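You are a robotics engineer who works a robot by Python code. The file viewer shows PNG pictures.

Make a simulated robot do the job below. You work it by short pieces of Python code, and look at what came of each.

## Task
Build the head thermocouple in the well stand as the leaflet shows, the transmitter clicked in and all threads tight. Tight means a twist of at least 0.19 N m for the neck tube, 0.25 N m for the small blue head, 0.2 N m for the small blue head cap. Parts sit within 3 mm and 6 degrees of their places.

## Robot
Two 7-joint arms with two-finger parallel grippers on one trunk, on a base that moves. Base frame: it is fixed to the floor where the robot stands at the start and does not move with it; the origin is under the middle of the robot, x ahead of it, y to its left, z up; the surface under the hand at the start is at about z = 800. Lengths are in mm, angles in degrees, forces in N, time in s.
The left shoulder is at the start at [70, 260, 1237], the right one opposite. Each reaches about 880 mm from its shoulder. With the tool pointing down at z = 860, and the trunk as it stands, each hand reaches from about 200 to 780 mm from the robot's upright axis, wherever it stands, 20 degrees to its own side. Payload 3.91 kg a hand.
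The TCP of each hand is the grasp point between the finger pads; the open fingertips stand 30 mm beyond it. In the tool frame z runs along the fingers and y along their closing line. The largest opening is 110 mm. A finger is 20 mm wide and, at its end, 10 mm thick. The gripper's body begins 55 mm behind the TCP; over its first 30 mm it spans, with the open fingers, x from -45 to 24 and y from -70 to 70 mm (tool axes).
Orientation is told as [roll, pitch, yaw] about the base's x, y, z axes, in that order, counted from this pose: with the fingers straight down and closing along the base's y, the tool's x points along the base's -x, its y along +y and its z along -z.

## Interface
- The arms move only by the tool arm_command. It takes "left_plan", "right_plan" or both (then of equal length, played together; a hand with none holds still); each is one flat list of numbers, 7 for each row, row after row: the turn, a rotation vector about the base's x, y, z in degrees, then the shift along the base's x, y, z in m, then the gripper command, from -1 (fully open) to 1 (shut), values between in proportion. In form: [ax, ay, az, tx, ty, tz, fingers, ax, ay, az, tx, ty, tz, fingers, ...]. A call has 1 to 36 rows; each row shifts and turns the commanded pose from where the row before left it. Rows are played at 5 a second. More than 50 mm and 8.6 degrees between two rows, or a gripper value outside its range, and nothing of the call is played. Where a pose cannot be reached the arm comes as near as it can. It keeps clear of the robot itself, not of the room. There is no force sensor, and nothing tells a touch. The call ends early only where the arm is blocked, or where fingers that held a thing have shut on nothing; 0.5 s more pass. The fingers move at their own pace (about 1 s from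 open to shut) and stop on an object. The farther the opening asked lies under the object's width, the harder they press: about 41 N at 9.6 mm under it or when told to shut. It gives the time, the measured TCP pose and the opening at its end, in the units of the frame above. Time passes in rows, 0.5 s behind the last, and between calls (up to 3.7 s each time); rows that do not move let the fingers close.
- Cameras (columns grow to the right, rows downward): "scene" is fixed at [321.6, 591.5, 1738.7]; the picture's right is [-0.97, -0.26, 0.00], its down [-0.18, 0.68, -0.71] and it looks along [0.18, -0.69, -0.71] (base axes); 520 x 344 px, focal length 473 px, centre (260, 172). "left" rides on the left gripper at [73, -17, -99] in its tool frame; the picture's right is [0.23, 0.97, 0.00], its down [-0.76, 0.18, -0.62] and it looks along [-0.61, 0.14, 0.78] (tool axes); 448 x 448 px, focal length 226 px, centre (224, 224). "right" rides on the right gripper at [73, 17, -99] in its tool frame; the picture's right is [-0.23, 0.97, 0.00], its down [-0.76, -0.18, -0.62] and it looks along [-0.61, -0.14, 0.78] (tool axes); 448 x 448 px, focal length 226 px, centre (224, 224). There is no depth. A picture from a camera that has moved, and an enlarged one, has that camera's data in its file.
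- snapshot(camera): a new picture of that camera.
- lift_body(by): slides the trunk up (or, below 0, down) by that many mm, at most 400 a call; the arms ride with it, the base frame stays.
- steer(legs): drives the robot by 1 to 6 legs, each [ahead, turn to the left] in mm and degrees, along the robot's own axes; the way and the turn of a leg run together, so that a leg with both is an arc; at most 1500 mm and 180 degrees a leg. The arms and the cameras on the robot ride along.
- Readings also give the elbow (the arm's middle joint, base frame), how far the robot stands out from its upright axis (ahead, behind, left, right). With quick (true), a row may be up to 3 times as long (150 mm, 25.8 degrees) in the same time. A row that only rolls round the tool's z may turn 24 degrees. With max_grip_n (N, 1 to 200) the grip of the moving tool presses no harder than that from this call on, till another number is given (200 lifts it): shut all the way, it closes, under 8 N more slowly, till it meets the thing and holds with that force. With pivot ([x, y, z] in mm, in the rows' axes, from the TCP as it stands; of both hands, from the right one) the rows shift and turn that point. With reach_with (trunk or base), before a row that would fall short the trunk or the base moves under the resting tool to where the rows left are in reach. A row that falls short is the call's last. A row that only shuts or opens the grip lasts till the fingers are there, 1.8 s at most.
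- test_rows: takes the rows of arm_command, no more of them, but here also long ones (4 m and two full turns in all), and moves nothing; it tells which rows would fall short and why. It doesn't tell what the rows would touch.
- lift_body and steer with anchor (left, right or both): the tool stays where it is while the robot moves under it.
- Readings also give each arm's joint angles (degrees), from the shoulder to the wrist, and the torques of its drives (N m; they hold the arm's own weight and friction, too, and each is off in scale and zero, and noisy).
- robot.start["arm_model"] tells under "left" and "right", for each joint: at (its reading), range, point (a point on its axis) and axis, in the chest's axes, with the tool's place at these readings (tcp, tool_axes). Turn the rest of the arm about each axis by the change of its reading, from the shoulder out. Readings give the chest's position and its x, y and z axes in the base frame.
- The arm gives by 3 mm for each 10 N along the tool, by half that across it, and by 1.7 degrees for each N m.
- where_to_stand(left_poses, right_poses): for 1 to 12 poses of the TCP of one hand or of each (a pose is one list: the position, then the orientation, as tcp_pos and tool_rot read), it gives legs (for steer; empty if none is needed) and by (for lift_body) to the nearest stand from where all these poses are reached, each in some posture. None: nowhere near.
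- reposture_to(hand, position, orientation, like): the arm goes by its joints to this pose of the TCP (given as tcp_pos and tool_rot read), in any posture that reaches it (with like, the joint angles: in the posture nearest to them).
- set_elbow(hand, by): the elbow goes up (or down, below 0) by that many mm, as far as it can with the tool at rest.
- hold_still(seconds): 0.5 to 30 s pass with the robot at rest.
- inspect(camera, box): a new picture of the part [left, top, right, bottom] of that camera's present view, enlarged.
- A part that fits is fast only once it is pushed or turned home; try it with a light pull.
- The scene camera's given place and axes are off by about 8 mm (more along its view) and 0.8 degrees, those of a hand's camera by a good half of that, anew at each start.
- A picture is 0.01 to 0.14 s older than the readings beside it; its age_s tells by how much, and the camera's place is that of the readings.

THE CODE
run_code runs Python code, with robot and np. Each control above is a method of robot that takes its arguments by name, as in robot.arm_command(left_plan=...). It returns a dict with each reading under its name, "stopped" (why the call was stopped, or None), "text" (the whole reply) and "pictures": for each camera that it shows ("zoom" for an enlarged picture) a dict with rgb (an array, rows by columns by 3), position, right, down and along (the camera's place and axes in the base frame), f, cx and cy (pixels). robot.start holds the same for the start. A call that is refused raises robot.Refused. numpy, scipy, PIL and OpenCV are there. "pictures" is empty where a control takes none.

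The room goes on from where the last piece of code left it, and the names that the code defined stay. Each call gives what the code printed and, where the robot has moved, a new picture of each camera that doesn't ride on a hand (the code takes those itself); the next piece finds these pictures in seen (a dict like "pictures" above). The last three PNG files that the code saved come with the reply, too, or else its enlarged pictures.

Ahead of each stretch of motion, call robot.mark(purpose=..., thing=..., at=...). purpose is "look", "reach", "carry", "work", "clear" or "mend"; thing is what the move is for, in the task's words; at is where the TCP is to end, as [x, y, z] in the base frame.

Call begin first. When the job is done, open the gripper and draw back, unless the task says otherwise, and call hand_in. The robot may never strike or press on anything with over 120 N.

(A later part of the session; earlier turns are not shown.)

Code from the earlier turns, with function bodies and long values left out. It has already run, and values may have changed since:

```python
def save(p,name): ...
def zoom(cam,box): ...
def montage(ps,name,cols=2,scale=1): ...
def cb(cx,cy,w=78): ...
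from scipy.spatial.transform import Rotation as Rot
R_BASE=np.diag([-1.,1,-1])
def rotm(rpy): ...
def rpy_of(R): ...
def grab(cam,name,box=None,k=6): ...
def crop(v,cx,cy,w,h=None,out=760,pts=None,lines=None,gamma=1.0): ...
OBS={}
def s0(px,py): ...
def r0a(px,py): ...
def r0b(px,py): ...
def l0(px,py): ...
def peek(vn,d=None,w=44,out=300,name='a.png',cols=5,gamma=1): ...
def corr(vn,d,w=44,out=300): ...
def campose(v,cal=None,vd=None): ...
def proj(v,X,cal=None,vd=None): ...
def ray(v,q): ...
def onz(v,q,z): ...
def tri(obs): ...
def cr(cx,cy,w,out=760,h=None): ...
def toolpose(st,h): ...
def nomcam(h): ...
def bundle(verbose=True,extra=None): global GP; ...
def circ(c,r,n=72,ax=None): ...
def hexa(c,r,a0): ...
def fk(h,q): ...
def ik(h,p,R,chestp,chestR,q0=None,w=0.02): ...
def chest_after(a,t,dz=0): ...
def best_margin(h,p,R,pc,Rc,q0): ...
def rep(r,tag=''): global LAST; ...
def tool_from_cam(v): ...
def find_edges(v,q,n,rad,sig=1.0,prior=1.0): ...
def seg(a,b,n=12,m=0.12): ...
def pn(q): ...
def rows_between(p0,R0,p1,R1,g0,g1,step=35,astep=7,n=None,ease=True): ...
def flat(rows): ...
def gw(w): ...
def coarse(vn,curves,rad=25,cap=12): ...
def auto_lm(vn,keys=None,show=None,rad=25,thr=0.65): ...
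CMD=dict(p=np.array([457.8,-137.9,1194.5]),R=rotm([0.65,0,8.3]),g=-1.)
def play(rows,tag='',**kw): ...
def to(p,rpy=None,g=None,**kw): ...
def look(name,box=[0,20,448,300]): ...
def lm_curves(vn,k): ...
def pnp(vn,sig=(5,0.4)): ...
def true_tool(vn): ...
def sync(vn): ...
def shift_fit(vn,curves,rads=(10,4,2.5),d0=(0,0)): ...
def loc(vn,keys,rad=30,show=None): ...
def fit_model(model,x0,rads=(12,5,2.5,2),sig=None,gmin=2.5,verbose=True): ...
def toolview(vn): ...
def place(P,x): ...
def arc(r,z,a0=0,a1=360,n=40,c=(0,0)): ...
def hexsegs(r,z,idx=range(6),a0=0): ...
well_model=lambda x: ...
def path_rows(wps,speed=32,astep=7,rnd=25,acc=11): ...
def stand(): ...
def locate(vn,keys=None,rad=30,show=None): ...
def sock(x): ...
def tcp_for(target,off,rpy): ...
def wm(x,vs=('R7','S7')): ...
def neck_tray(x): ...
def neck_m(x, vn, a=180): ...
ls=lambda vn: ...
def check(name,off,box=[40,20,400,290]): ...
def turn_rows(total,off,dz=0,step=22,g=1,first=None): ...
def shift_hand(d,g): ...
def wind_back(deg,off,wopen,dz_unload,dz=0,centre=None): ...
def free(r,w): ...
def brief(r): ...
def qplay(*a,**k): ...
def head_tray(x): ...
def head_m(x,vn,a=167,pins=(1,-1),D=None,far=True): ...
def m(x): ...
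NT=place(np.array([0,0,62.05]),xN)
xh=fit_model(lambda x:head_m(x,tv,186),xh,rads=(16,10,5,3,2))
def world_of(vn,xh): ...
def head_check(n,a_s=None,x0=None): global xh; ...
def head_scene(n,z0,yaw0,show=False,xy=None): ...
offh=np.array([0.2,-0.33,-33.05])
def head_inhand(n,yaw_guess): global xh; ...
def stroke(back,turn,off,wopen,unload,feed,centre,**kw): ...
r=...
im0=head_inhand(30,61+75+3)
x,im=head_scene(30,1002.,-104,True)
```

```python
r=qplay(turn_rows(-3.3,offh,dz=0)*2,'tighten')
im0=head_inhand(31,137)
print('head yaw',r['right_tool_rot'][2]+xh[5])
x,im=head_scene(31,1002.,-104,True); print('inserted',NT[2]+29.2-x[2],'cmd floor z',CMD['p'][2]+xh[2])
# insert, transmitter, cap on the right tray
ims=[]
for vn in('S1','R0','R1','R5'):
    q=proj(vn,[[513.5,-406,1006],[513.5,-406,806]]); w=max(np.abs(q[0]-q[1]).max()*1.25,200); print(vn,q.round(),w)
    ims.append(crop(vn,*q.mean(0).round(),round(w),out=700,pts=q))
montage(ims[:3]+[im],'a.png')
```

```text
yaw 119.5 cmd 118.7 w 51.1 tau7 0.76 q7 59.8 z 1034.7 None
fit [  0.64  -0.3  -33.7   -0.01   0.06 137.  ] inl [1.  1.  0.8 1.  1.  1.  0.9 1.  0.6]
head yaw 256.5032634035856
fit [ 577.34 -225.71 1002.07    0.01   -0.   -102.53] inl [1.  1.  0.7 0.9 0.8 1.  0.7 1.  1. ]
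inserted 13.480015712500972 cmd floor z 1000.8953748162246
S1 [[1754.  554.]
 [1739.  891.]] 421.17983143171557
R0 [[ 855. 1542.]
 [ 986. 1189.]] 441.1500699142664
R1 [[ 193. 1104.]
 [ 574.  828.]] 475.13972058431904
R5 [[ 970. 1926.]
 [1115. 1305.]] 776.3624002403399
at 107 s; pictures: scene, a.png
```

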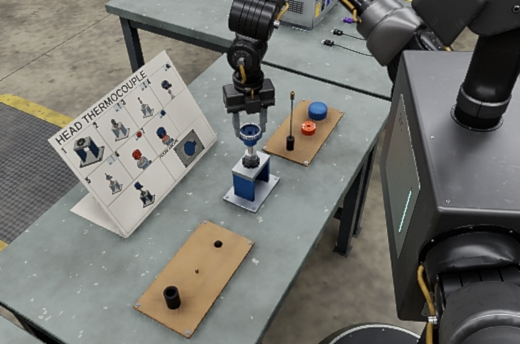

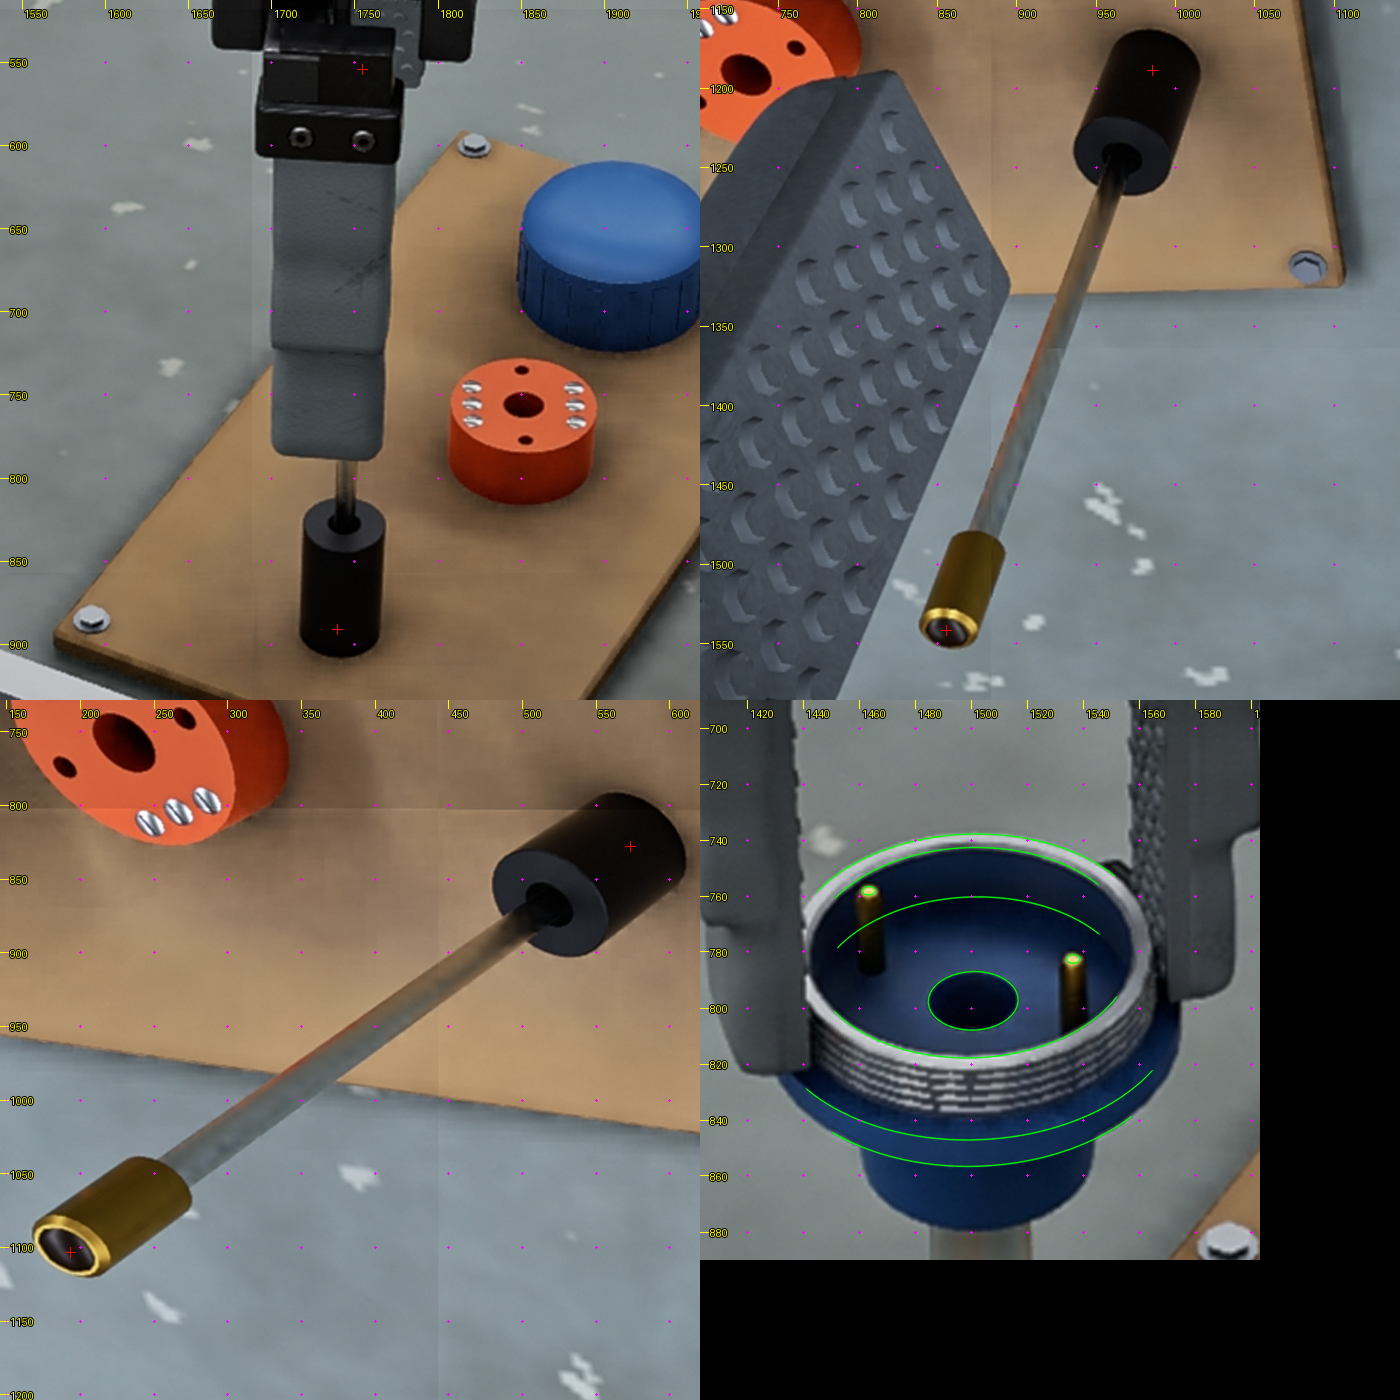

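```python
r=qplay(turn_rows(-4,offh,dz=0),'tighten')
im0=head_inhand(32,140)
print('head yaw',r['right_tool_rot'][2]+xh[5]-360)
x,im=head_scene(32,1002.,-103,True)
def sil(vn,a,b,r,n=12):
    C,_=campose(vn); a=np.array(a,float); b=np.array(b,float); ax=(b-a)/np.linalg.norm(b-a); d=C-a; d-=ax*(d@ax); D=np.linalg.norm(d); d/=D; t=np.cross(ax,d)
    return [(vn,seg(a+r*(d*r/D+s*t*np.sqrt(1-(r/D)**2)),b+r*(d*r/D+s*t*np.sqrt(1-(r/D)**2)),n,0.02)) for s in(1,-1)]
def az(vn,c):
    d=campose(vn)[0]-np.array(c[:3]); return np.degrees(np.arctan2(d[1],d[0]))
def ins_m(x,vn,D,lo=-150,top=True):
    X=np.r_[x[:5],0]; P=lambda z:place(np.array([0,0,z],float),X); a=az(vn,x)
    out=sil(vn,P(-3),P(-D[1]+2),D[0])+sil(vn,P(-D[1]-15),P(lo),D[2],30)+[(vn,place(arc(D[0],-D[1],a-70,a+70,14),X))]
    if top: out+=[(vn,place(arc(D[0],-1,a-70,a+70,14),X))]
    return out
m=lambda x:sum([ins_m(x,vn,x[5:]) for vn in('S0','R0','R1')],[])
xI=fit_model(m,[513.5,-406,1006.5,0,0,5,22,3],rads=(6,4,2.5,2))
montage([crop(vn,*proj(vn,xI[:3]-[0,0,15]).round(),w,out=450,lines=[proj(a,b) for a,b in m(xI) if a==vn]) for vn,w in(('S0',110),('R0',160),('R1',180))],'a.png',cols=3)
```

```text
yaw 115.5 cmd 114.7 w 51.2 tau7 0.5 q7 64.1 z 1034.1 None
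fit [  1.17  -0.32 -33.09  -0.04  -0.11 141.87] inl [1.  1.  0.9 1.  1.  1.  0.9 0.9 0.6]
head yaw -102.63107026228806
fit [ 577.36 -225.71 1002.04    0.01   -0.   -102.57] inl [1.  1.  0.6 1.  0.7 1.  0.7 1.  1. ]
fit [ 512.25 -404.54 1007.7    -0.2    -0.23    5.4    21.92    2.95] inl [1.  1.  1.  1.  1.  0.9 1.  1.  1.  1.  1.  0.9 1.  1.  1.  0.9 1.  0.9]
at 108 s; pictures: scene, a.png
```

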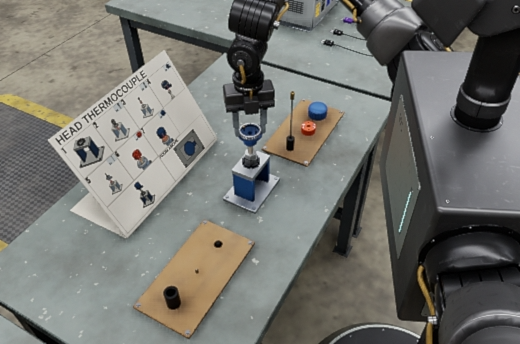

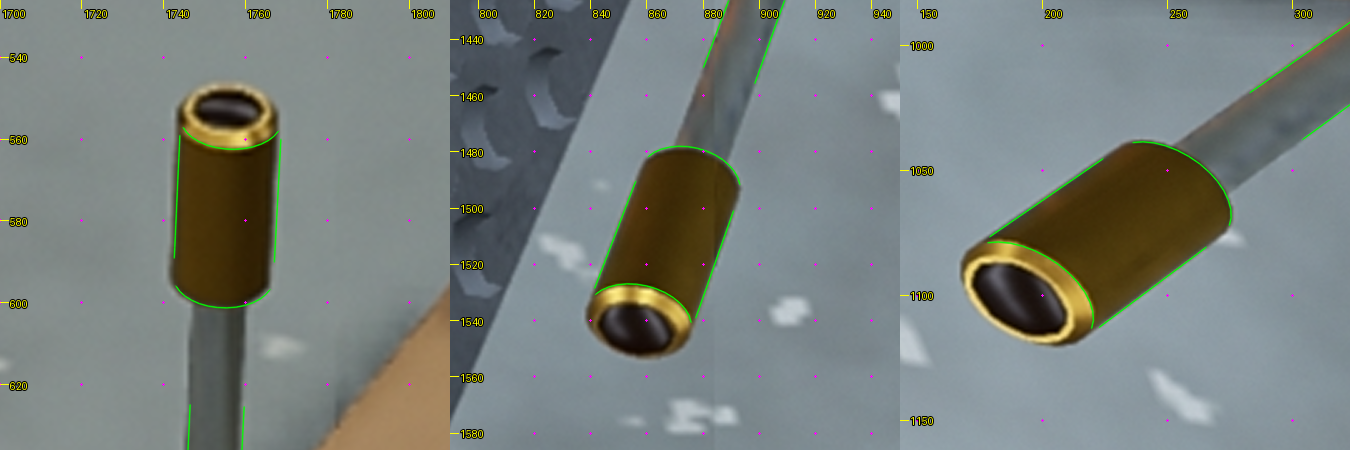

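```python
HEAD=np.array([577.36,-225.7,1002.05,0,0,-102.6])
def dry(rows):
    for w in rows: CMD['p']=CMD['p']+np.array(w[3:6])*1000; CMD['R']=Rot.from_rotvec(np.radians(w[:3])).as_matrix()@CMD['R']; CMD['g']=w[6]
sv=dict(CMD); p0=CMD['p']
def big(p,yaw):
    r=rows_between(CMD['p'],CMD['R'],p,rotm([0,0,yaw]),0,0,n=1,ease=False); dry(r); return r
rows=big([p0[0],p0[1],1065],-245)+big([512.3,-404.5,1062],-190)+big([512.3,-404.5,1022],-190)+big([512.3,-404.5,1085],-190)+big([553,-292,1245],-190)+big([577,-226,1245],-190)+big([577,-226,1038],-190)
rows+=big([577,-226,1075],-190)+big([476,-494,930],-250)+big([476,-494,846],-250)+big([476,-494,900],-250)+big([577,-226,1085],-190)+big([463,-581,900],-100)+big([463,-581,840],-100)
CMD.update(sv)
print(robot.test_rows(right_plan=flat(rows))['text'])
```

```text
right hand would fall short: row 2, 4, 9, 13, 14 (row 2: joint 3, 5 at its end (1 is at the shoulder); short by 4.0 mm and 1.0 degrees; another posture of the arm reaches the last pose; with reach_with the robot looks for a place from which the rows are in reach)
at 108 s; pictures: scene
```

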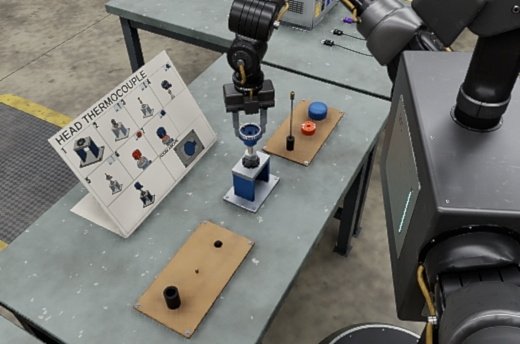

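```python
Rc=Rot.from_euler('z',-8,degrees=True).as_matrix(); pc=np.array([87,7.5,1241])+Rc@[31,0,0]; Rc=Rc@np.array(robot.start['chest axes']).T
TP=[[577,-226,1050,0,0,-74],[512,-405,1020,0,0,-190],[512,-405,1090,0,0,-190],[553,-292,1245,0,0,-190],[577,-226,1245,0,0,-190],[463,-581,840,0,0,-100],[476,-494,930,0,0,-100],[540,-340,1080,0,0,-100]]
mg=[best_margin('right',P[:3],rotm(P[3:]),pc,Rc,np.array([120,40,-125,110,-65,10,-190.-P[5]])) for P in TP]; print([round(a) for a,b in mg])
if min(a for a,b in mg)>8:
    robot.mark(purpose='clear',thing='small blue head',at=[577.5,-226,1075])
    r=play([[0,0,0.7,0,0,0.001,gw(66)],[0,0,0,0,0,0,gw(66)],[0,0,2,0,0,0.008,gw(66)],[0,0,5,0,0,0.018,gw(66)],[0,0,4,0,0,0.014,gw(60)]],'clear')
    robot.mark(purpose='reach',thing='measuring insert',at=[512.3,-404.5,1022])
    r=robot.steer(legs=[[0,-18]]); rep(r,'steer')
```

```text
[23, 17, 15, 16, 19, 24, 17, 19]
clear stopped None t 110.4 tcp [578.1, -225.6, 1073.8] [-0.2, -0.2, 126.6] w 60.4
   q [127.4, 47.4, -118.8, 130.5, -73.7, 17.4, 53.0] tau [15.17, -7.61, 7.78, -4.81, -0.18, -0.12, 0.17] chest [116.1, 11.7, 1240.8] [90.5, 7.4, 10.1]
   cmd [ 577.48 -225.97 1075.6 ] [  0.     0.   126.38] 5 rows
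steer stopped None t 112.5 tcp [482.7, -363.7, 1073.1] [-0.1, -0.2, 108.5] w 60.4
   q [126.9, 47.1, -118.9, 129.3, -73.7, 17.5, 52.0] tau [15.98, -7.47, 7.04, -5.48, -0.22, -0.08, 0.13] chest [111.3, 5.4, 1241.1] [88.3, 8.7, -8.1]
at 113 s; pictures: scene
```

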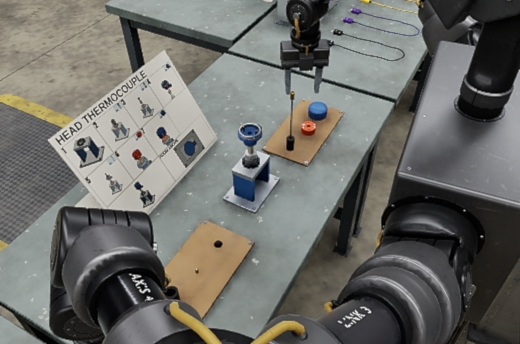

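```python
look('R33',[0,0,448,300]); locate('R33',rad=40); grab('scene','S33',[205,30,370,220])
montage([crop('R33',1344,900,2688,1800,out=1400,pts=list(OBS['R33'].values()),lines=[proj(a,b) for a,b in ins_m(xI,'R33',xI[5:])+head_m(HEAD,'R33',az('R33',HEAD)-HEAD[5])])],'a.png',cols=1)
```

```text
R33 tool by camera data [ 482.13 -364.46 1075.5 ] [ -0.01  -0.16 108.36]
R33 pnp n 3 rms 0.62 max 0.9 d [ 0.83 -1.69  0.92 -0.06  0.05  0.06]
R33 ['Tfr', 'RTfl', 'RTnl'] TRUE [ 481.25 -365.2  1073.81] [  0.05  -0.23 108.35] true-camdata [-0.88 -0.73 -1.7 ] [ 0.06 -0.08 -0.01]
at 113 s; pictures: a.png
```

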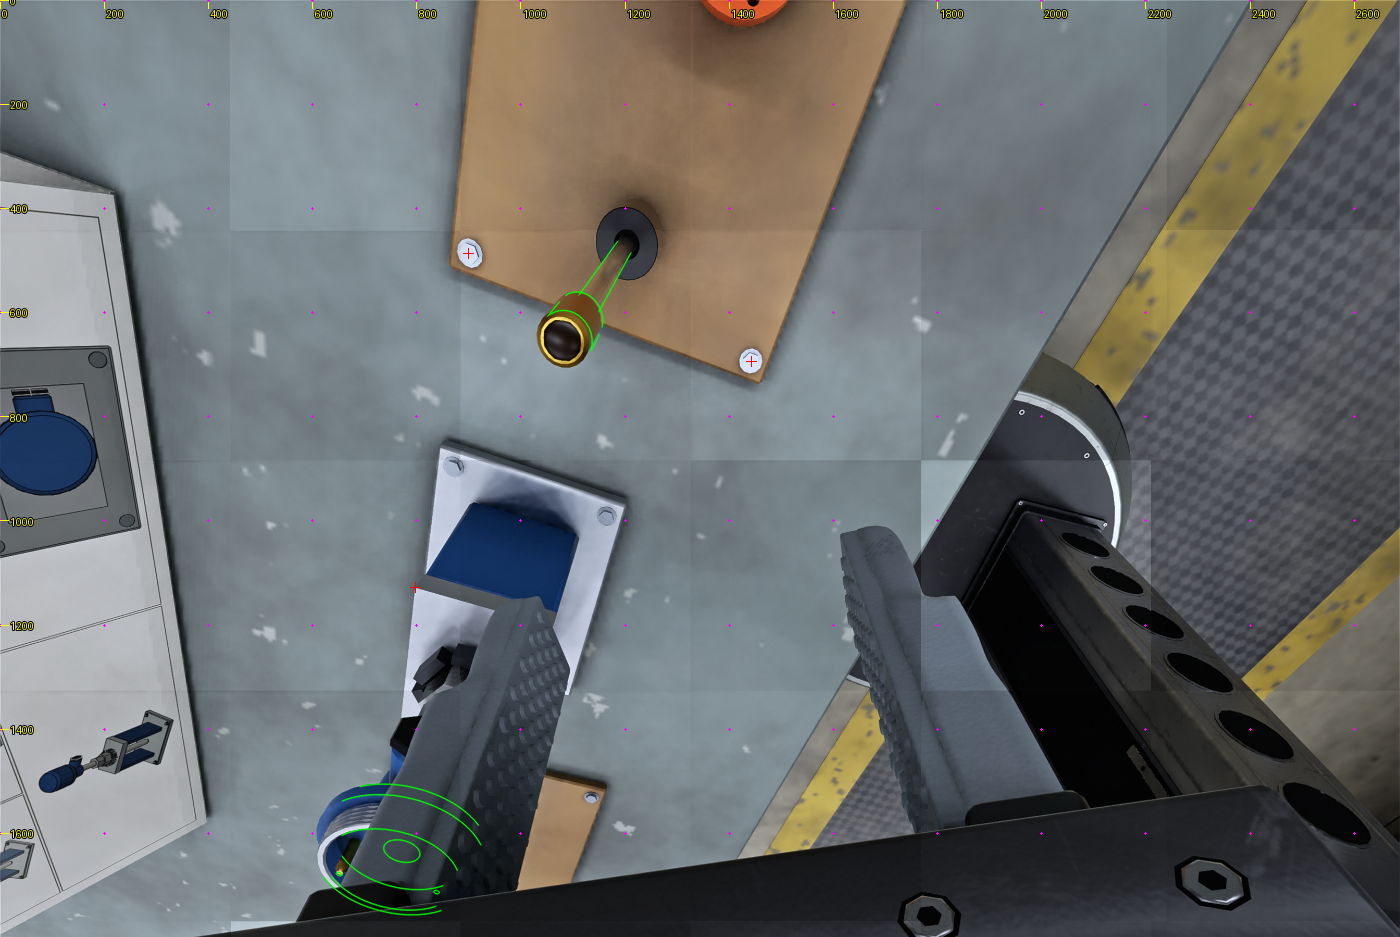

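```python
sync('R33')
rows=path_rows([([512.3,-404.5,1056],168,gw(30)),([512.3,-404.5,1031],170,None)],rnd=10,speed=20,astep=8,acc=7)
r=play(rows,'to insert')
look('R34',[0,0,448,300]); locate('R34',rad=40); grab('scene','S34',[250,40,335,150])
tv=toolview('R34'); ID=xI[5:]
p,R=true_tool('R34'); H=R@R_BASE; x0=np.r_[H.T@(xI[:3]-p),0,0]; print('predicted in hand',x0)
xi=fit_model(lambda x:ins_m(x,tv,ID),x0,rads=(12,6,3,2))
montage([crop(tv,1344,1000,700,out=600,lines=[proj(a,b) for a,b in ins_m(xi,tv,ID)]),crop('S34',1755,560,240,out=600)],'a.png')
```

```text
sync R33 true [ 481.25 -365.2  1073.81] [  0.05  -0.23 108.35] true-cmd [ -96.23 -139.23   -1.79] [  0.18   0.15 -18.03]
to insert stopped None t 116.1 tcp [513.1, -405.1, 1031.4] [0.0, -0.1, 170.0] w 31.3
   q [121.8, 48.7, -124.3, 119.6, -71.5, 12.3, -21.2] tau [16.96, -7.23, 7.33, -4.43, -0.26, -0.01, 0.09] chest [111.0, 5.0, 1240.9] [88.2, 8.7, -8.1]
   cmd [ 512.3 -404.5 1031. ] [ -0.   0. 170.] 12 rows
R34 tool by camera data [ 512.66 -403.62 1031.92] [  0.01  -0.02 169.92]
R34 pnp n 5 rms 0.38 max 0.7 d [ 2.3  -1.05  0.85 -0.17 -0.06  0.02]
R34 ['Tnr', 'Tfr', 'RTfr', 'RTnl', 'RTnr'] TRUE [ 511.83 -405.61 1030.84] [ -0.06  -0.18 169.87] true-camdata [-0.84 -1.99 -1.09] [-0.08 -0.16 -0.05]
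predicted in hand [ -0.3   -1.1  -23.14   0.     0.  ]
fit [ -1.23  -0.42 -20.52   0.79   3.5 ] inl [1.  1.  0.8 0.3 1.  0.4]
at 116 s; pictures: scene, a.png
```

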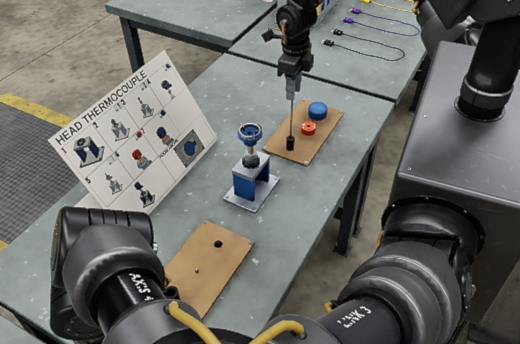

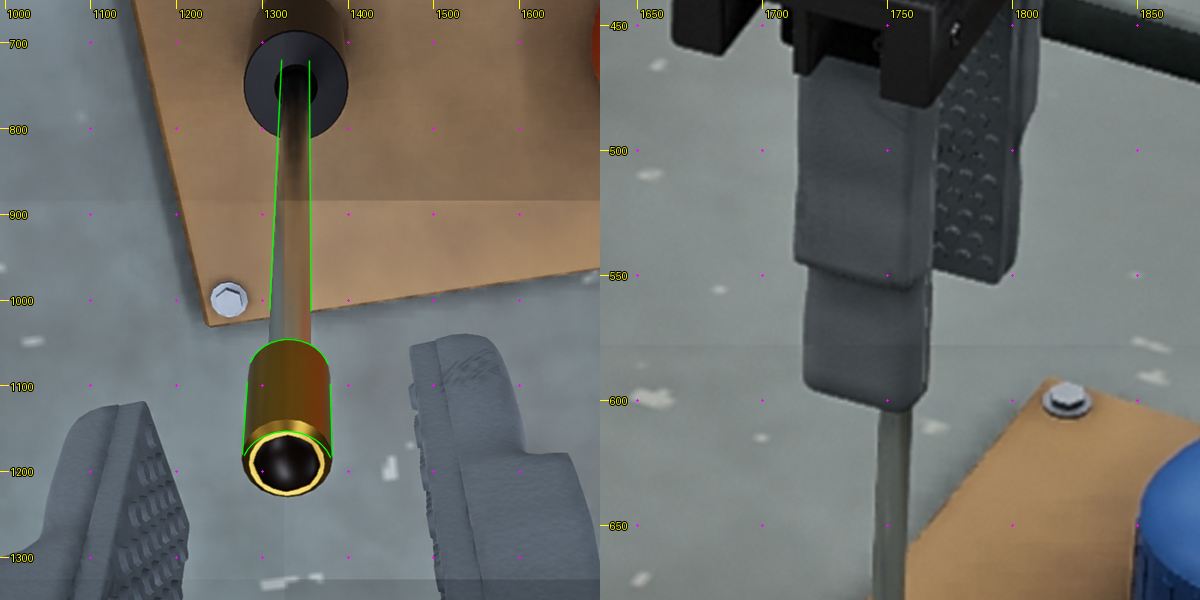

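```python
e=onz(tv,cr(1344,1000,700,600)(287,463),-23.1); print(e)
d=np.clip([e[0],e[1]+0.4],-2,2)
r=play([shift_hand([d[0]*.6,d[1]*.6,-4.5],gw(24)),shift_hand([d[0]*.4,d[1]*.4,-3.5],gw(19)),[0,0,0,0,0,0,1]],'grip insert',max_grip_n=22)
look('R35',[0,0,448,300]); locate('R35',rad=40); grab('scene','S35',[250,40,335,150])
def ins2(x,vr,vs,lo=-140):
    X=np.r_[x[:5],0]; P=lambda z:place(np.array([0,0,z],float),X); a=az(vr,x)
    return sil(vr,P(-35),P(lo+30),ID[2],30)+[(vr,place(arc(ID[0],-ID[1],a-55,a+55,14),X)),(vr,place(arc(3.85,0),X))]+sil(vs,P(-40),P(lo),ID[2],40)
xi=fit_model(lambda x:ins2(x,'R35','S35'),xI[:5],rads=(10,6,3,2),sig=[5,5,.3,5,5])
p,R=true_tool('R35'); H=R@R_BASE; print('in hand',H.T@(xi[:3]-p))
montage([crop('R35',1344,1000,700,out=600,lines=[proj(a,b) for a,b in ins2(xi,'R35','S35') if a[0]=='R']),crop('S35',1755,680,400,out=600,lines=[proj(a,b) for a,b in ins2(xi,'R35','S35') if a[0]=='S'])],'a.png')
```

```text
[ -1.22  -0.46 -23.1 ]
grip insert stopped None t 117.6 tcp [512.9, -404.7, 1022.6] [-0.2, 0.1, 170.2] w 9.7
   q [121.4, 48.5, -125.6, 119.4, -69.9, 11.4, -21.3] tau [15.56, -7.41, 7.74, -4.26, -0.26, -0.02, 0.21] chest [111.3, 4.8, 1240.7] [88.2, 8.7, -8.1]
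   cmd [ 513.51 -404.65 1023.  ] [ -0.   0. 170.] 3 rows
R35 tool by camera data [ 512.7  -405.28 1024.23] [ -0.23   0.03 169.97]
R35 pnp n 6 rms 0.71 max 1.2 d [ 1.47 -0.15  0.58  0.05 -0.1  -0.06]
R35 ['Tnr', 'Tfr', 'RTfl', 'RTfr', 'RTnl', 'RTnr'] TRUE [ 512.06 -406.37 1023.61] [ -0.33   0.1  169.95] true-camdata [-0.64 -1.09 -0.61] [-0.1   0.07 -0.02]
fit [ 511.92 -405.95 1007.74    0.25   -0.15] inl [1.  1.  0.9 0.8 1.  1. ]
in hand [  0.24  -0.3  -15.88]
at 118 s; pictures: scene, a.png
```

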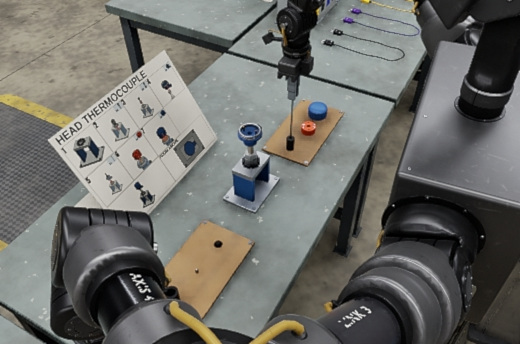

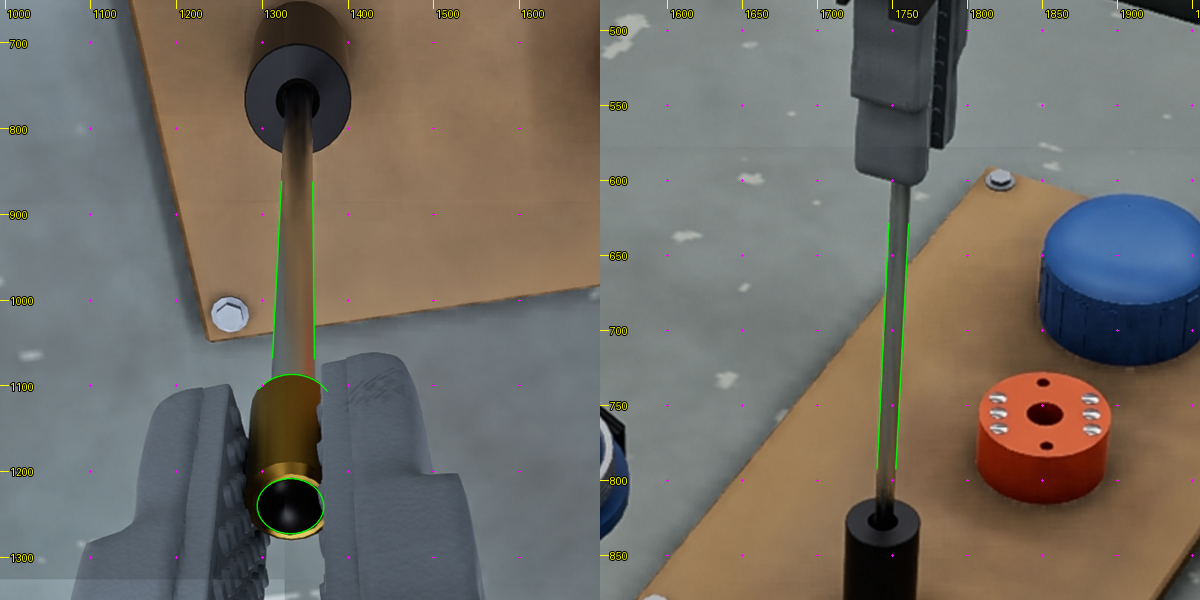

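```python
robot.mark(purpose='carry',thing='measuring insert',at=[577.4,-225.7,1040])
sync('R35'); p0=CMD['p']
rows=path_rows([([p0[0]+.4,p0[1]+1,1100],170,None),([548,-305,1252],None,None),([577.4,-225.9,1254],None,None),([577.4,-225.9,1232],None,None)],rnd=18,speed=26,acc=8)
print(len(rows),robot.test_rows(right_plan=flat(rows))['text'])
r=play(rows,'insert over head')
look('R36',[0,0,448,300]); locate('R36',rad=40); grab('scene','S36',[205,30,290,170])
p,R=true_tool('R36'); H=R@R_BASE
xi=fit_model(lambda x:ins2(x,'R36','S36',-180),np.r_[p+H@[0.24,-0.3,-15.9],0,0],rads=(16,10,6,3,2),sig=[5,5,.3,5,5])
print('tip',place(np.array([0,0,-201.7]),np.r_[xi,0]))
hm=lambda x:head_m(x,'R36',az('R36',x)+102.6)+head_m(x,'S36',210)
HEAD=fit_model(hm,HEAD,rads=(8,5,3,2),sig=[5,5,5,.2,.2,5])
montage([crop('R36',1344,880,860,lines=[proj(a,b) for a,b in ins2(xi,'R36','S36',-180)+hm(HEAD) if a[0]=='R']),crop('S36',1500,570,600,lines=[proj(a,b) for a,b in ins2(xi,'R36','S36',-180)+hm(HEAD) if a[0]=='S'])],'a.png')
```

```text
sync R35 true [ 512.06 -406.37 1023.61] [ -0.33   0.1  169.95] true-cmd [-1.45 -1.71  0.61] [ 0.31 -0.16 -0.05]
18 every row is in reach
insert over head stopped None t 122.4 tcp [578.5, -223.8, 1231.1] [0.0, 0.0, 170.3] w 9.7
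   q [140.8, 17.4, -119.6, 99.8, -70.1, 44.3, -10.5] tau [17.72, -2.23, 6.23, -7.47, -0.24, -0.17, 0.11] chest [111.5, 3.0, 1239.4] [88.2, 8.7, -8.1]
   cmd [ 577.4 -225.9 1232. ] [  0.  -0. 170.] 18 rows
R36 tool by camera data [ 579.2  -225.04 1232.39] [ -0.09  -0.05 170.  ]
R36 pnp n 9 rms 0.4 max 0.8 d [ 0.93 -0.21  0.35 -0.04  0.02  0.02]
R36 ['Tfl', 'Tfr', 'LTfl', 'LTfr', 'LTnl', 'LTnr', 'RTfl', 'RTnl', 'RTnr'] TRUE [ 578.71 -225.89 1232.04] [ -0.06  -0.1  170.  ] true-camdata [-0.5  -0.85 -0.35] [ 0.02 -0.05 -0.  ]
fit [ 578.69 -225.61 1216.44    0.02    0.1 ] inl [1.  1.  0.9 0.8 0.8 1. ]
tip [ 578.34 -225.56 1014.74]
fit [ 577.54 -225.53 1001.63    0.13    0.13 -102.1 ] inl [0.8 0.  0.4 1.  0.8 0.2 0.8 1.  0.7 1.  1.  0.7 0.9 0.9 0.9 0.8 1.  1. ]
at 122 s; pictures: scene, a.png
```

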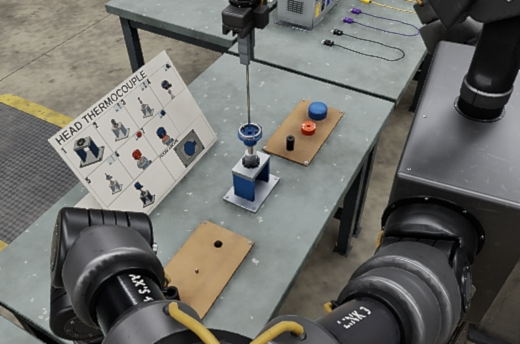

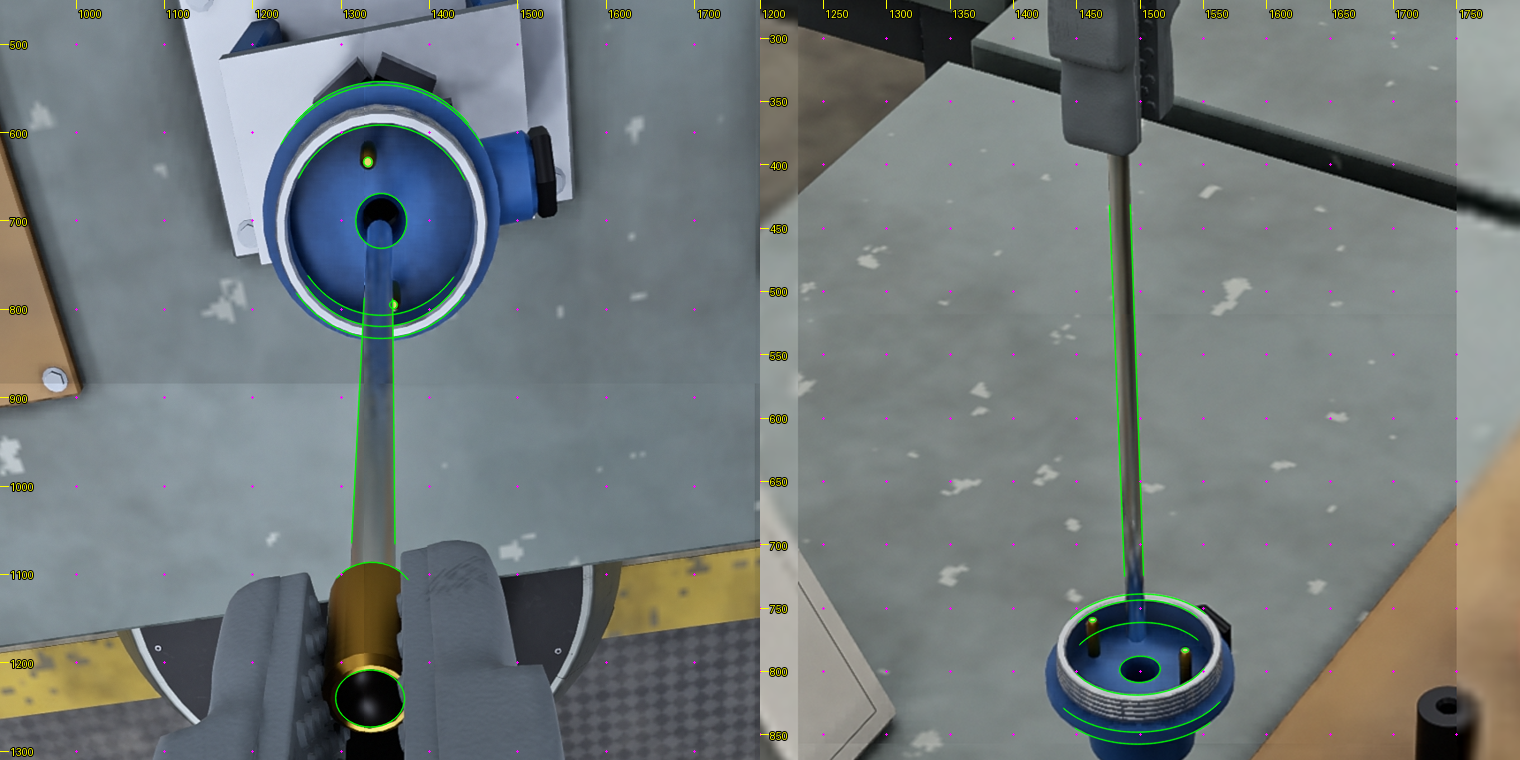

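```python
CMD['p']=true_tool('R36')[0]; p0=CMD['p']
r=play(path_rows([(p0+[-0.9,0.05,-10],None,None),(p0+[-1.0,0.05,-90],None,None)],speed=13,acc=4,rnd=2),'insert in')
def ins_check(n,lo):
    global xi
    vr,vs='R%d'%n,'S%d'%n
    look(vr,[0,0,448,300]); locate(vr,rad=30); grab('scene',vs,[205,50,290,160])
    p,R=true_tool(vr); H=R@R_BASE
    xi=fit_model(lambda x:ins2(x,vr,vs,lo),np.r_[p+H@[0.24,-0.3,-15.7],0,0],rads=(16,10,6,3,2),sig=[5,5,2,5,5]); print('in hand',H.T@(xi[:3]-p),'true-cmd',p-CMD['p'])
    montage([crop(vr,1344,1000,700,out=560,lines=[proj(a,b) for a,b in ins2(xi,vr,vs,lo) if a[0]=='R']),crop(vs,1500,700,400,out=560,lines=[proj(a,b) for a,b in ins2(xi,vr,vs,lo) if a[0]=='S'])],'a.png')
ins_check(37,-100)
```

```text
insert in stopped None t 124.6 tcp [578.3, -224.5, 1140.9] [-0.1, 0.0, 170.3] w 9.7
   q [131.8, 19.5, -120.2, 107.9, -63.9, 31.9, -2.7] tau [18.62, -2.14, 6.84, -7.07, -0.26, -0.13, 0.03] chest [111.5, 2.8, 1239.9] [88.2, 8.7, -8.1]
   cmd [ 577.71 -225.84 1142.04] [  0.  -0. 170.] 10 rows
R37 tool by camera data [ 577.62 -224.82 1142.02] [ -0.06  -0.08 170.04]
R37 pnp n 7 rms 0.37 max 0.8 d [ 0.74 -1.3  -0.12 -0.1  -0.    0.02]
R37 ['Tfl', 'Tfr', 'LTfr', 'LTnl', 'LTnr', 'RTfl', 'RTnl'] TRUE [ 578.19 -225.87 1141.42] [ -0.07  -0.18 170.03] true-camdata [ 0.57 -1.04 -0.6 ] [-0.01 -0.1  -0.01]
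fit [ 578.19 -225.59 1125.87    0.08    0.38] inl [1.  1.  0.9 0.8 0.9 1. ]
in hand [  0.    -0.26 -15.55] true-cmd [ 0.49 -0.02 -0.61]
at 125 s; pictures: scene, a.png
```

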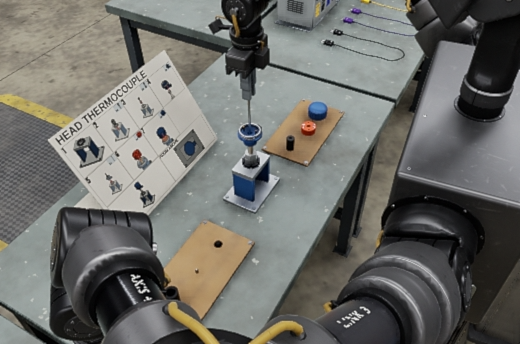

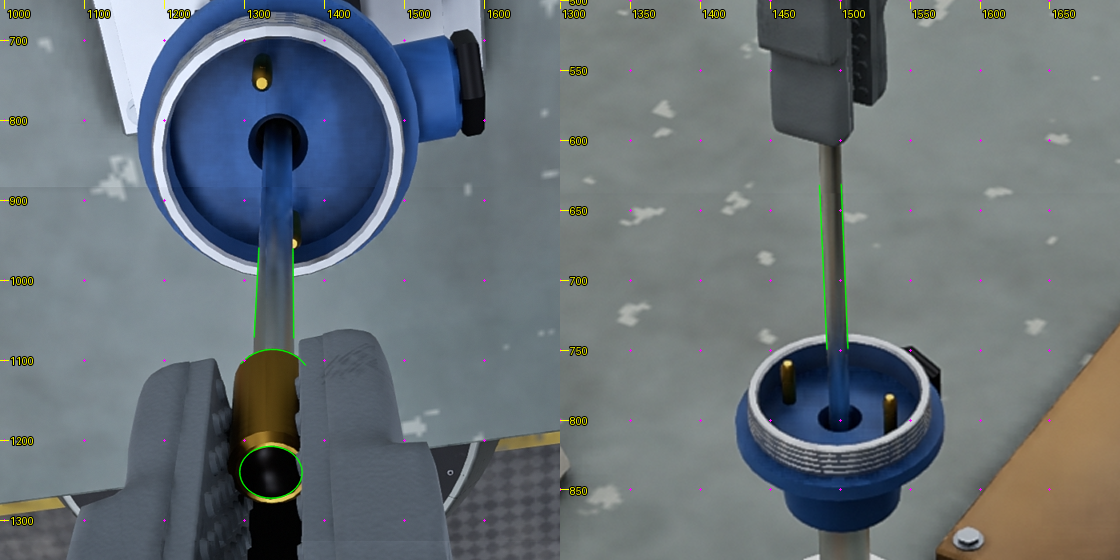

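```python
p0=CMD['p']
r=play(path_rows([(p0+[-0.4,0,-10],None,None),(p0+[-0.5,0,-96],None,None)],speed=13,acc=4,rnd=2),'insert in')
def ins_top(n,z0):
    vr='R%d'%n; look(vr,[0,60,448,300]); locate(vr,rad=30); tv=toolview(vr)
    X=lambda x:np.r_[x,0,0,0]
    x=fit_model(lambda x:[(tv,place(arc(ID[0],-ID[1],112,222,14),X(x))),(tv,place(arc(3.85,0),X(x)))],[0,-0.26,z0],sig=[.1,1,20],rads=(16,8,4,2))
    p,R=true_tool(vr); print('   top in world',p+R@R_BASE@x,'true-cmd',p-CMD['p'])
    grab('scene','S%d'%n,[205,95,290,150])
    montage([crop(vr,1344,1150,640,out=560),crop('S%d'%n,1500,780,220,out=560)],'a.png')
ins_top(38,-15.55)
```

```text
insert in stopped None t 127.3 tcp [578.0, -225.2, 1044.7] [-0.1, -0.1, 170.3] w 9.7
   q [121.4, 19.1, -123.6, 110.8, -58.9, 19.2, 0.2] tau [19.81, -1.59, 7.32, -5.18, -0.16, -0.19, 0.19] chest [112.1, 5.3, 1241.4] [88.2, 8.7, -8.1]
   cmd [ 577.21 -225.84 1046.04] [  0.  -0. 170.] 11 rows
R38 tool by camera data [ 577.46 -225.17 1044.95] [ -0.05  -0.11 170.07]
R38 pnp n 6 rms 0.45 max 0.7 d [ 1.34 -1.09 -0.71 -0.2  -0.1  -0.  ]
R38 ['Tfl', 'Tfr', 'LTfr', 'LTnr', 'RTfl', 'RTnl'] TRUE [ 577.92 -226.58 1045.09] [ -0.17  -0.28 170.01] true-camdata [ 0.46 -1.42  0.14] [-0.12 -0.18 -0.06]
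fit [ -0.06  -0.23 -15.41] inl [0.7 0.8]
   top in world [ 577.95 -226.31 1029.67] true-cmd [ 0.71 -0.74 -0.95]
at 127 s; pictures: scene, a.png
```

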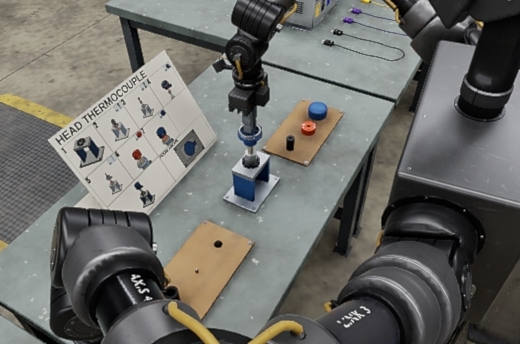

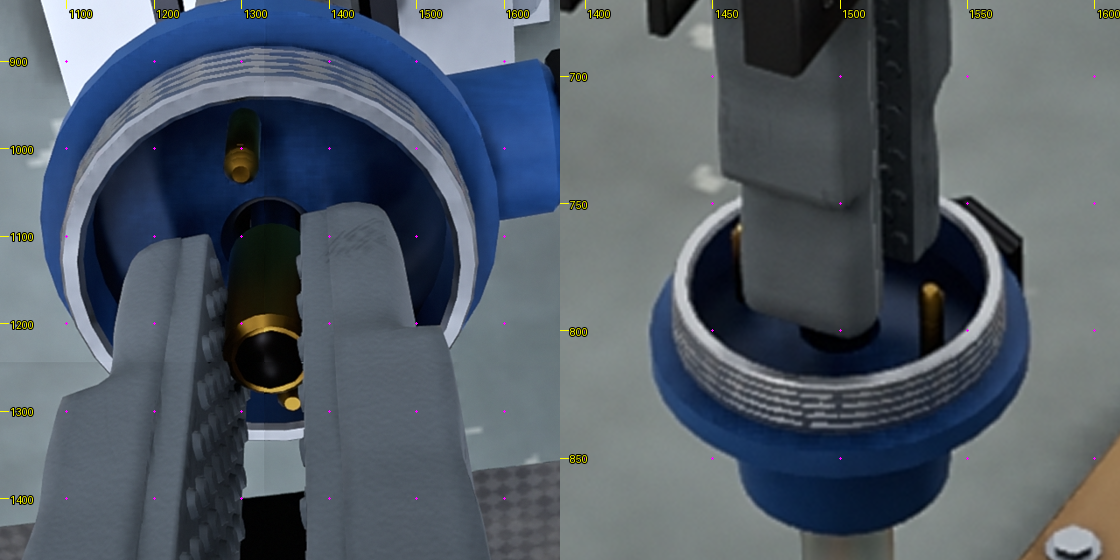

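```python
r=play([[0,0,0,0,0.0001,-0.003,1]]*3,'insert seat')
ins_top(39,-15.4)
```

```text
insert seat stopped None t 128.3 tcp [577.3, -224.1, 1041.5] [-0.1, 0.1, 170.2] w 9.7
   q [120.8, 19.0, -123.6, 110.8, -58.8, 18.5, 0.4] tau [14.09, -3.57, 5.33, -4.06, -0.03, -0.1, 0.17] chest [110.0, 4.4, 1241.9] [88.2, 8.7, -8.1]
   cmd [ 577.21 -225.54 1037.04] [  0.  -0. 170.] 3 rows
R39 tool by camera data [ 577.04 -223.61 1041.8 ] [ -0.03   0.08 169.95]
R39 pnp n 6 rms 0.35 max 0.5 d [ 2.06 -1.22 -0.43 -0.21 -0.05 -0.06]
R39 ['Tfl', 'Tfr', 'LTfr', 'LTnr', 'RTfl', 'RTnl'] TRUE [ 577.07 -225.76 1041.66] [ -0.15  -0.1  169.97] true-camdata [ 0.03 -2.15 -0.15] [-0.12 -0.19  0.02]
fit [ -0.06  -0.21 -15.4 ] inl [0.9 0.8]
   top in world [ 577.15 -225.53 1026.25] true-cmd [-0.13 -0.22  4.62]
at 128 s; pictures: scene, a.png
```

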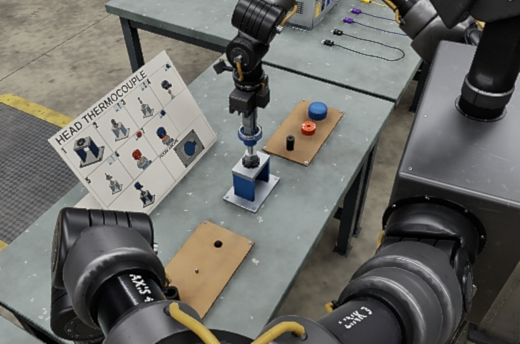

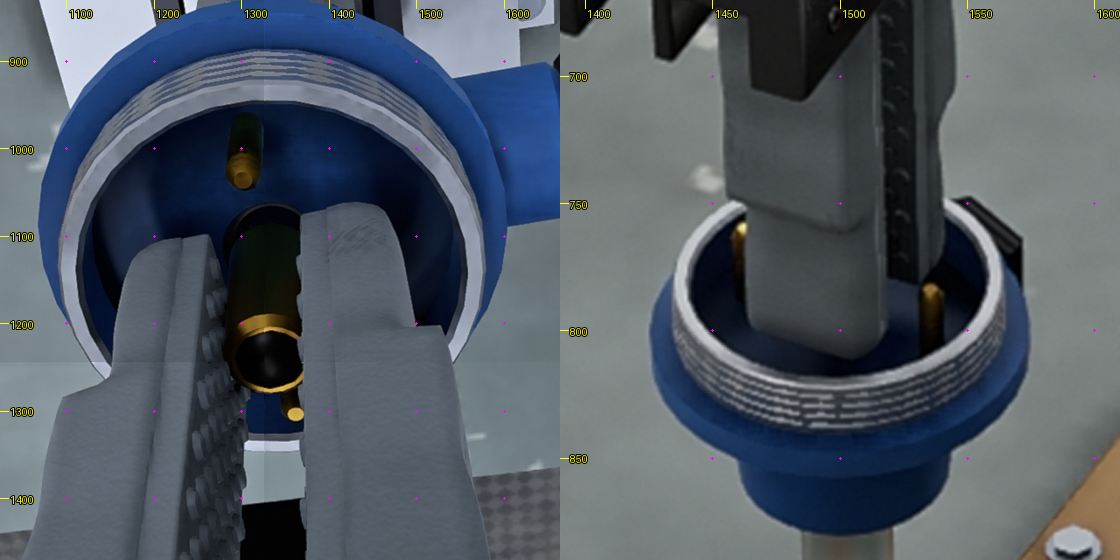

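```python
TD=np.array([22,6,2.2,20.5])
def tx_m(x,vn,D=None,a=None,low=True):
    # origin: centre of the top face; holes on the y axis (like the head's pins)
    D=TD if D is None else D; a=az(vn,x)-x[5] if a is None else a
    c=[arc(D[0],0,a-55,a+55),arc(D[0],0,a+125,a+235),arc(D[1],0),arc(D[2],0,c=(0,16.5),n=20),arc(D[2],0,c=(0,-16.5),n=20)]
    if low: c+=[arc(D[0],-D[3],a-50,a+50)]
    return [(vn,place(s,x)) for s in c]
c0,e=tri({'S1':cr(1880,710,260)(297,514),'R0':cr(865,1290,380)(109,183)}); print(c0,e)
x0=np.r_[c0,0,0,13.3]; aa={vn:az(vn,x0)-13.3 for vn in('S1','R1','R36')}
m=lambda x:sum([tx_m(np.r_[x[:3],0,0,x[3]],vn,x[4:],aa[vn]) for vn in aa],[])
x=fit_model(m,np.r_[c0,13.3,TD],rads=(6,4,2.5,2)); TD=x[4:]; TX=np.r_[x[:3],0,0,x[3]]
assert np.linalg.norm(TX[:3]-[476,-494,827])<5
robot.mark(purpose='clear',thing='measuring insert',at=[577.4,-225.7,1075])
r=qplay([[0,0,0,0,0,0.0042,1],[0,0,0,0,0,0.0005,gw(17)],[0,0,0,0,0,0,gw(17)]],'release')
robot.mark(purpose='reach',thing='transmitter',at=[float(TX[0]),float(TX[1]),849])
p0=CMD['p']; CMD['yaw0']=-190
rows=path_rows([([p0[0],p0[1],1060],None,gw(20)),([p0[0],p0[1],1085],None,gw(30)),([535,-340,1060],-182,gw(62)),([TX[0],TX[1],930],-170,None),([TX[0],TX[1],862],None,None)],rnd=22,speed=28,acc=9)
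r=play(rows,'to tx')
look('R40',[0,0,448,300]); locate('R40',rad=40); tv=toolview('R40')
def in_hand(vn,xw):
    p,R=true_tool(vn); H=R@R_BASE; e=(Rot.from_matrix(H.T)*Rot.from_euler('zxy',[xw[5],xw[3],xw[4]],degrees=True)).as_euler('zxy',degrees=True); return np.r_[H.T@(xw[:3]-p),e[1],e[2],e[0]]
x0=in_hand('R40',TX); print('predicted',x0)
xt=fit_model(lambda x:tx_m(x,tv,a=167-x0[5]),x0,rads=(14,8,4,2),sig=[9,9,9,.1,.1,9])
grab('scene','S40',[205,95,290,150])
montage([crop(tv,1344,1100,640,out=560,lines=[proj(a,b) for a,b in tx_m(xt,tv)]),crop('S40',1500,780,200,out=560)],'a.png')
```

```text
[ 476.61 -494.73  827.59] [0.02 0.02]
fit [ 476.71 -495.01  827.19   13.11   21.99    6.06    2.16   20.79] inl [1.  1.  1.  1.  1.  1.  0.8 0.6 0.6 0.6 0.5 0.8 1.  1.  1.  1.  1.  1. ]
   yaw 170.3 cmd 170.0 w 16.8 tau7 0.09 q7 0.4 z 1041.2 None
to tx stopped None t 134.0 tcp [478.4, -494.9, 861.4] [0.0, -0.1, -170.1] w 61.5
   q [95.1, 61.0, -121.7, 107.2, -62.6, -5.9, -63.8] tau [15.6, -2.41, 7.73, -3.02, -0.24, -0.08, 0.01] chest [112.2, 4.8, 1240.0] [88.2, 8.7, -8.1]
   cmd [ 476.71 -495.01  862.  ] [   0.    0. -170.] 19 rows
R40 tool by camera data [ 477.22 -494.27  861.12] [   0.     -0.17 -170.12]
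R40 pnp n 1 rms 0.01 max 0.0 d [-0.22  0.86  0.02 -0.   -0.    0.  ]
R40 ['RTnr'] TRUE [ 476.54 -494.01  861.65] [   0.     -0.18 -170.12] true-camdata [-0.68  0.26  0.53] [-0. -0. -0.]
predicted [  -0.1     1.01  -34.45   -0.      0.18 -176.77]
fit [  -0.09    0.57  -34.28    0.04    0.33 -175.97] inl [1.  1.  0.2 0.4 0.4 1. ]
at 134 s; pictures: scene, a.png
```

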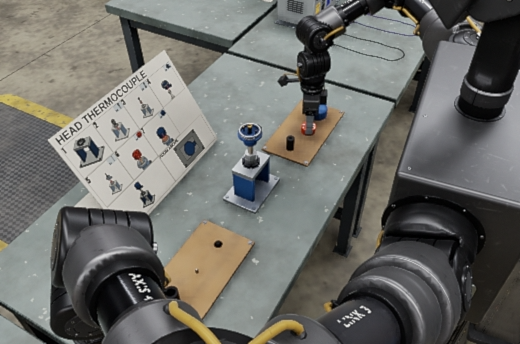

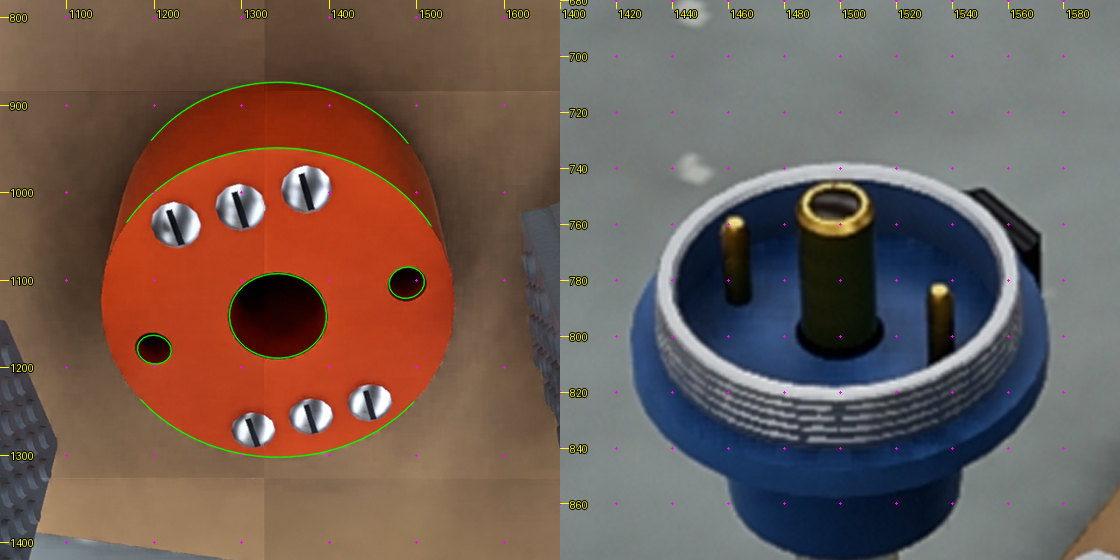

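```python
x=fit_model(lambda x:tx_m(x[:6],tv,np.r_[22,x[6:],20.8],a=167-x0[5]),np.r_[xt,6.3,2.35],rads=(4,2,2),sig=[9,9,9,.1,.1,9,1,1]); TD=np.r_[22,x[6:],20.8]; xt=x[:6]
d=np.array([xt[0],xt[1]+0.35,xt[2]+22.7])
r=play([shift_hand(d*.3,gw(58)),shift_hand(d*.45,gw(55)),shift_hand(d*.25,gw(52)),[0,0,0,0,0,0,1]],'grip tx',max_grip_n=200)
look('R41',[150,120,295,265]); tv=toolview('R41')
xt=fit_model(lambda x:tx_m(x,tv,a=167-x0[5]),np.r_[0,-0.35,-22.7,xt[3:]],rads=(14,8,4,2))
montage([crop(tv,1344,1150,640,out=500,lines=[proj(a,b) for a,b in tx_m(xt,tv)])],'a.png',cols=1)
```

```text
fit [  -0.07    0.56  -34.28    0.06    0.43 -176.67    6.23    2.34] inl [1. 1. 1. 1. 1. 1.]
grip tx stopped None t 136.0 tcp [477.7, -494.3, 850.7] [0.1, -0.2, -170.0] w 42.9
   q [93.5, 60.5, -121.7, 106.1, -61.4, -6.6, -64.4] tau [14.88, -3.03, 7.41, -2.85, -0.26, -0.09, 0.16] chest [112.2, 4.8, 1240.0] [88.2, 8.7, -8.1]
   cmd [ 476.94 -495.88  850.42] [   0.    0. -170.] 4 rows
R41 tool by camera data [ 478.18 -494.64  851.81] [   0.1    -0.27 -170.06]
fit [   0.69   -0.34  -23.53    0.15    0.65 -176.64] inl [1. 1. 1. 1. 1. 1.]
at 136 s; pictures: scene, a.png
```

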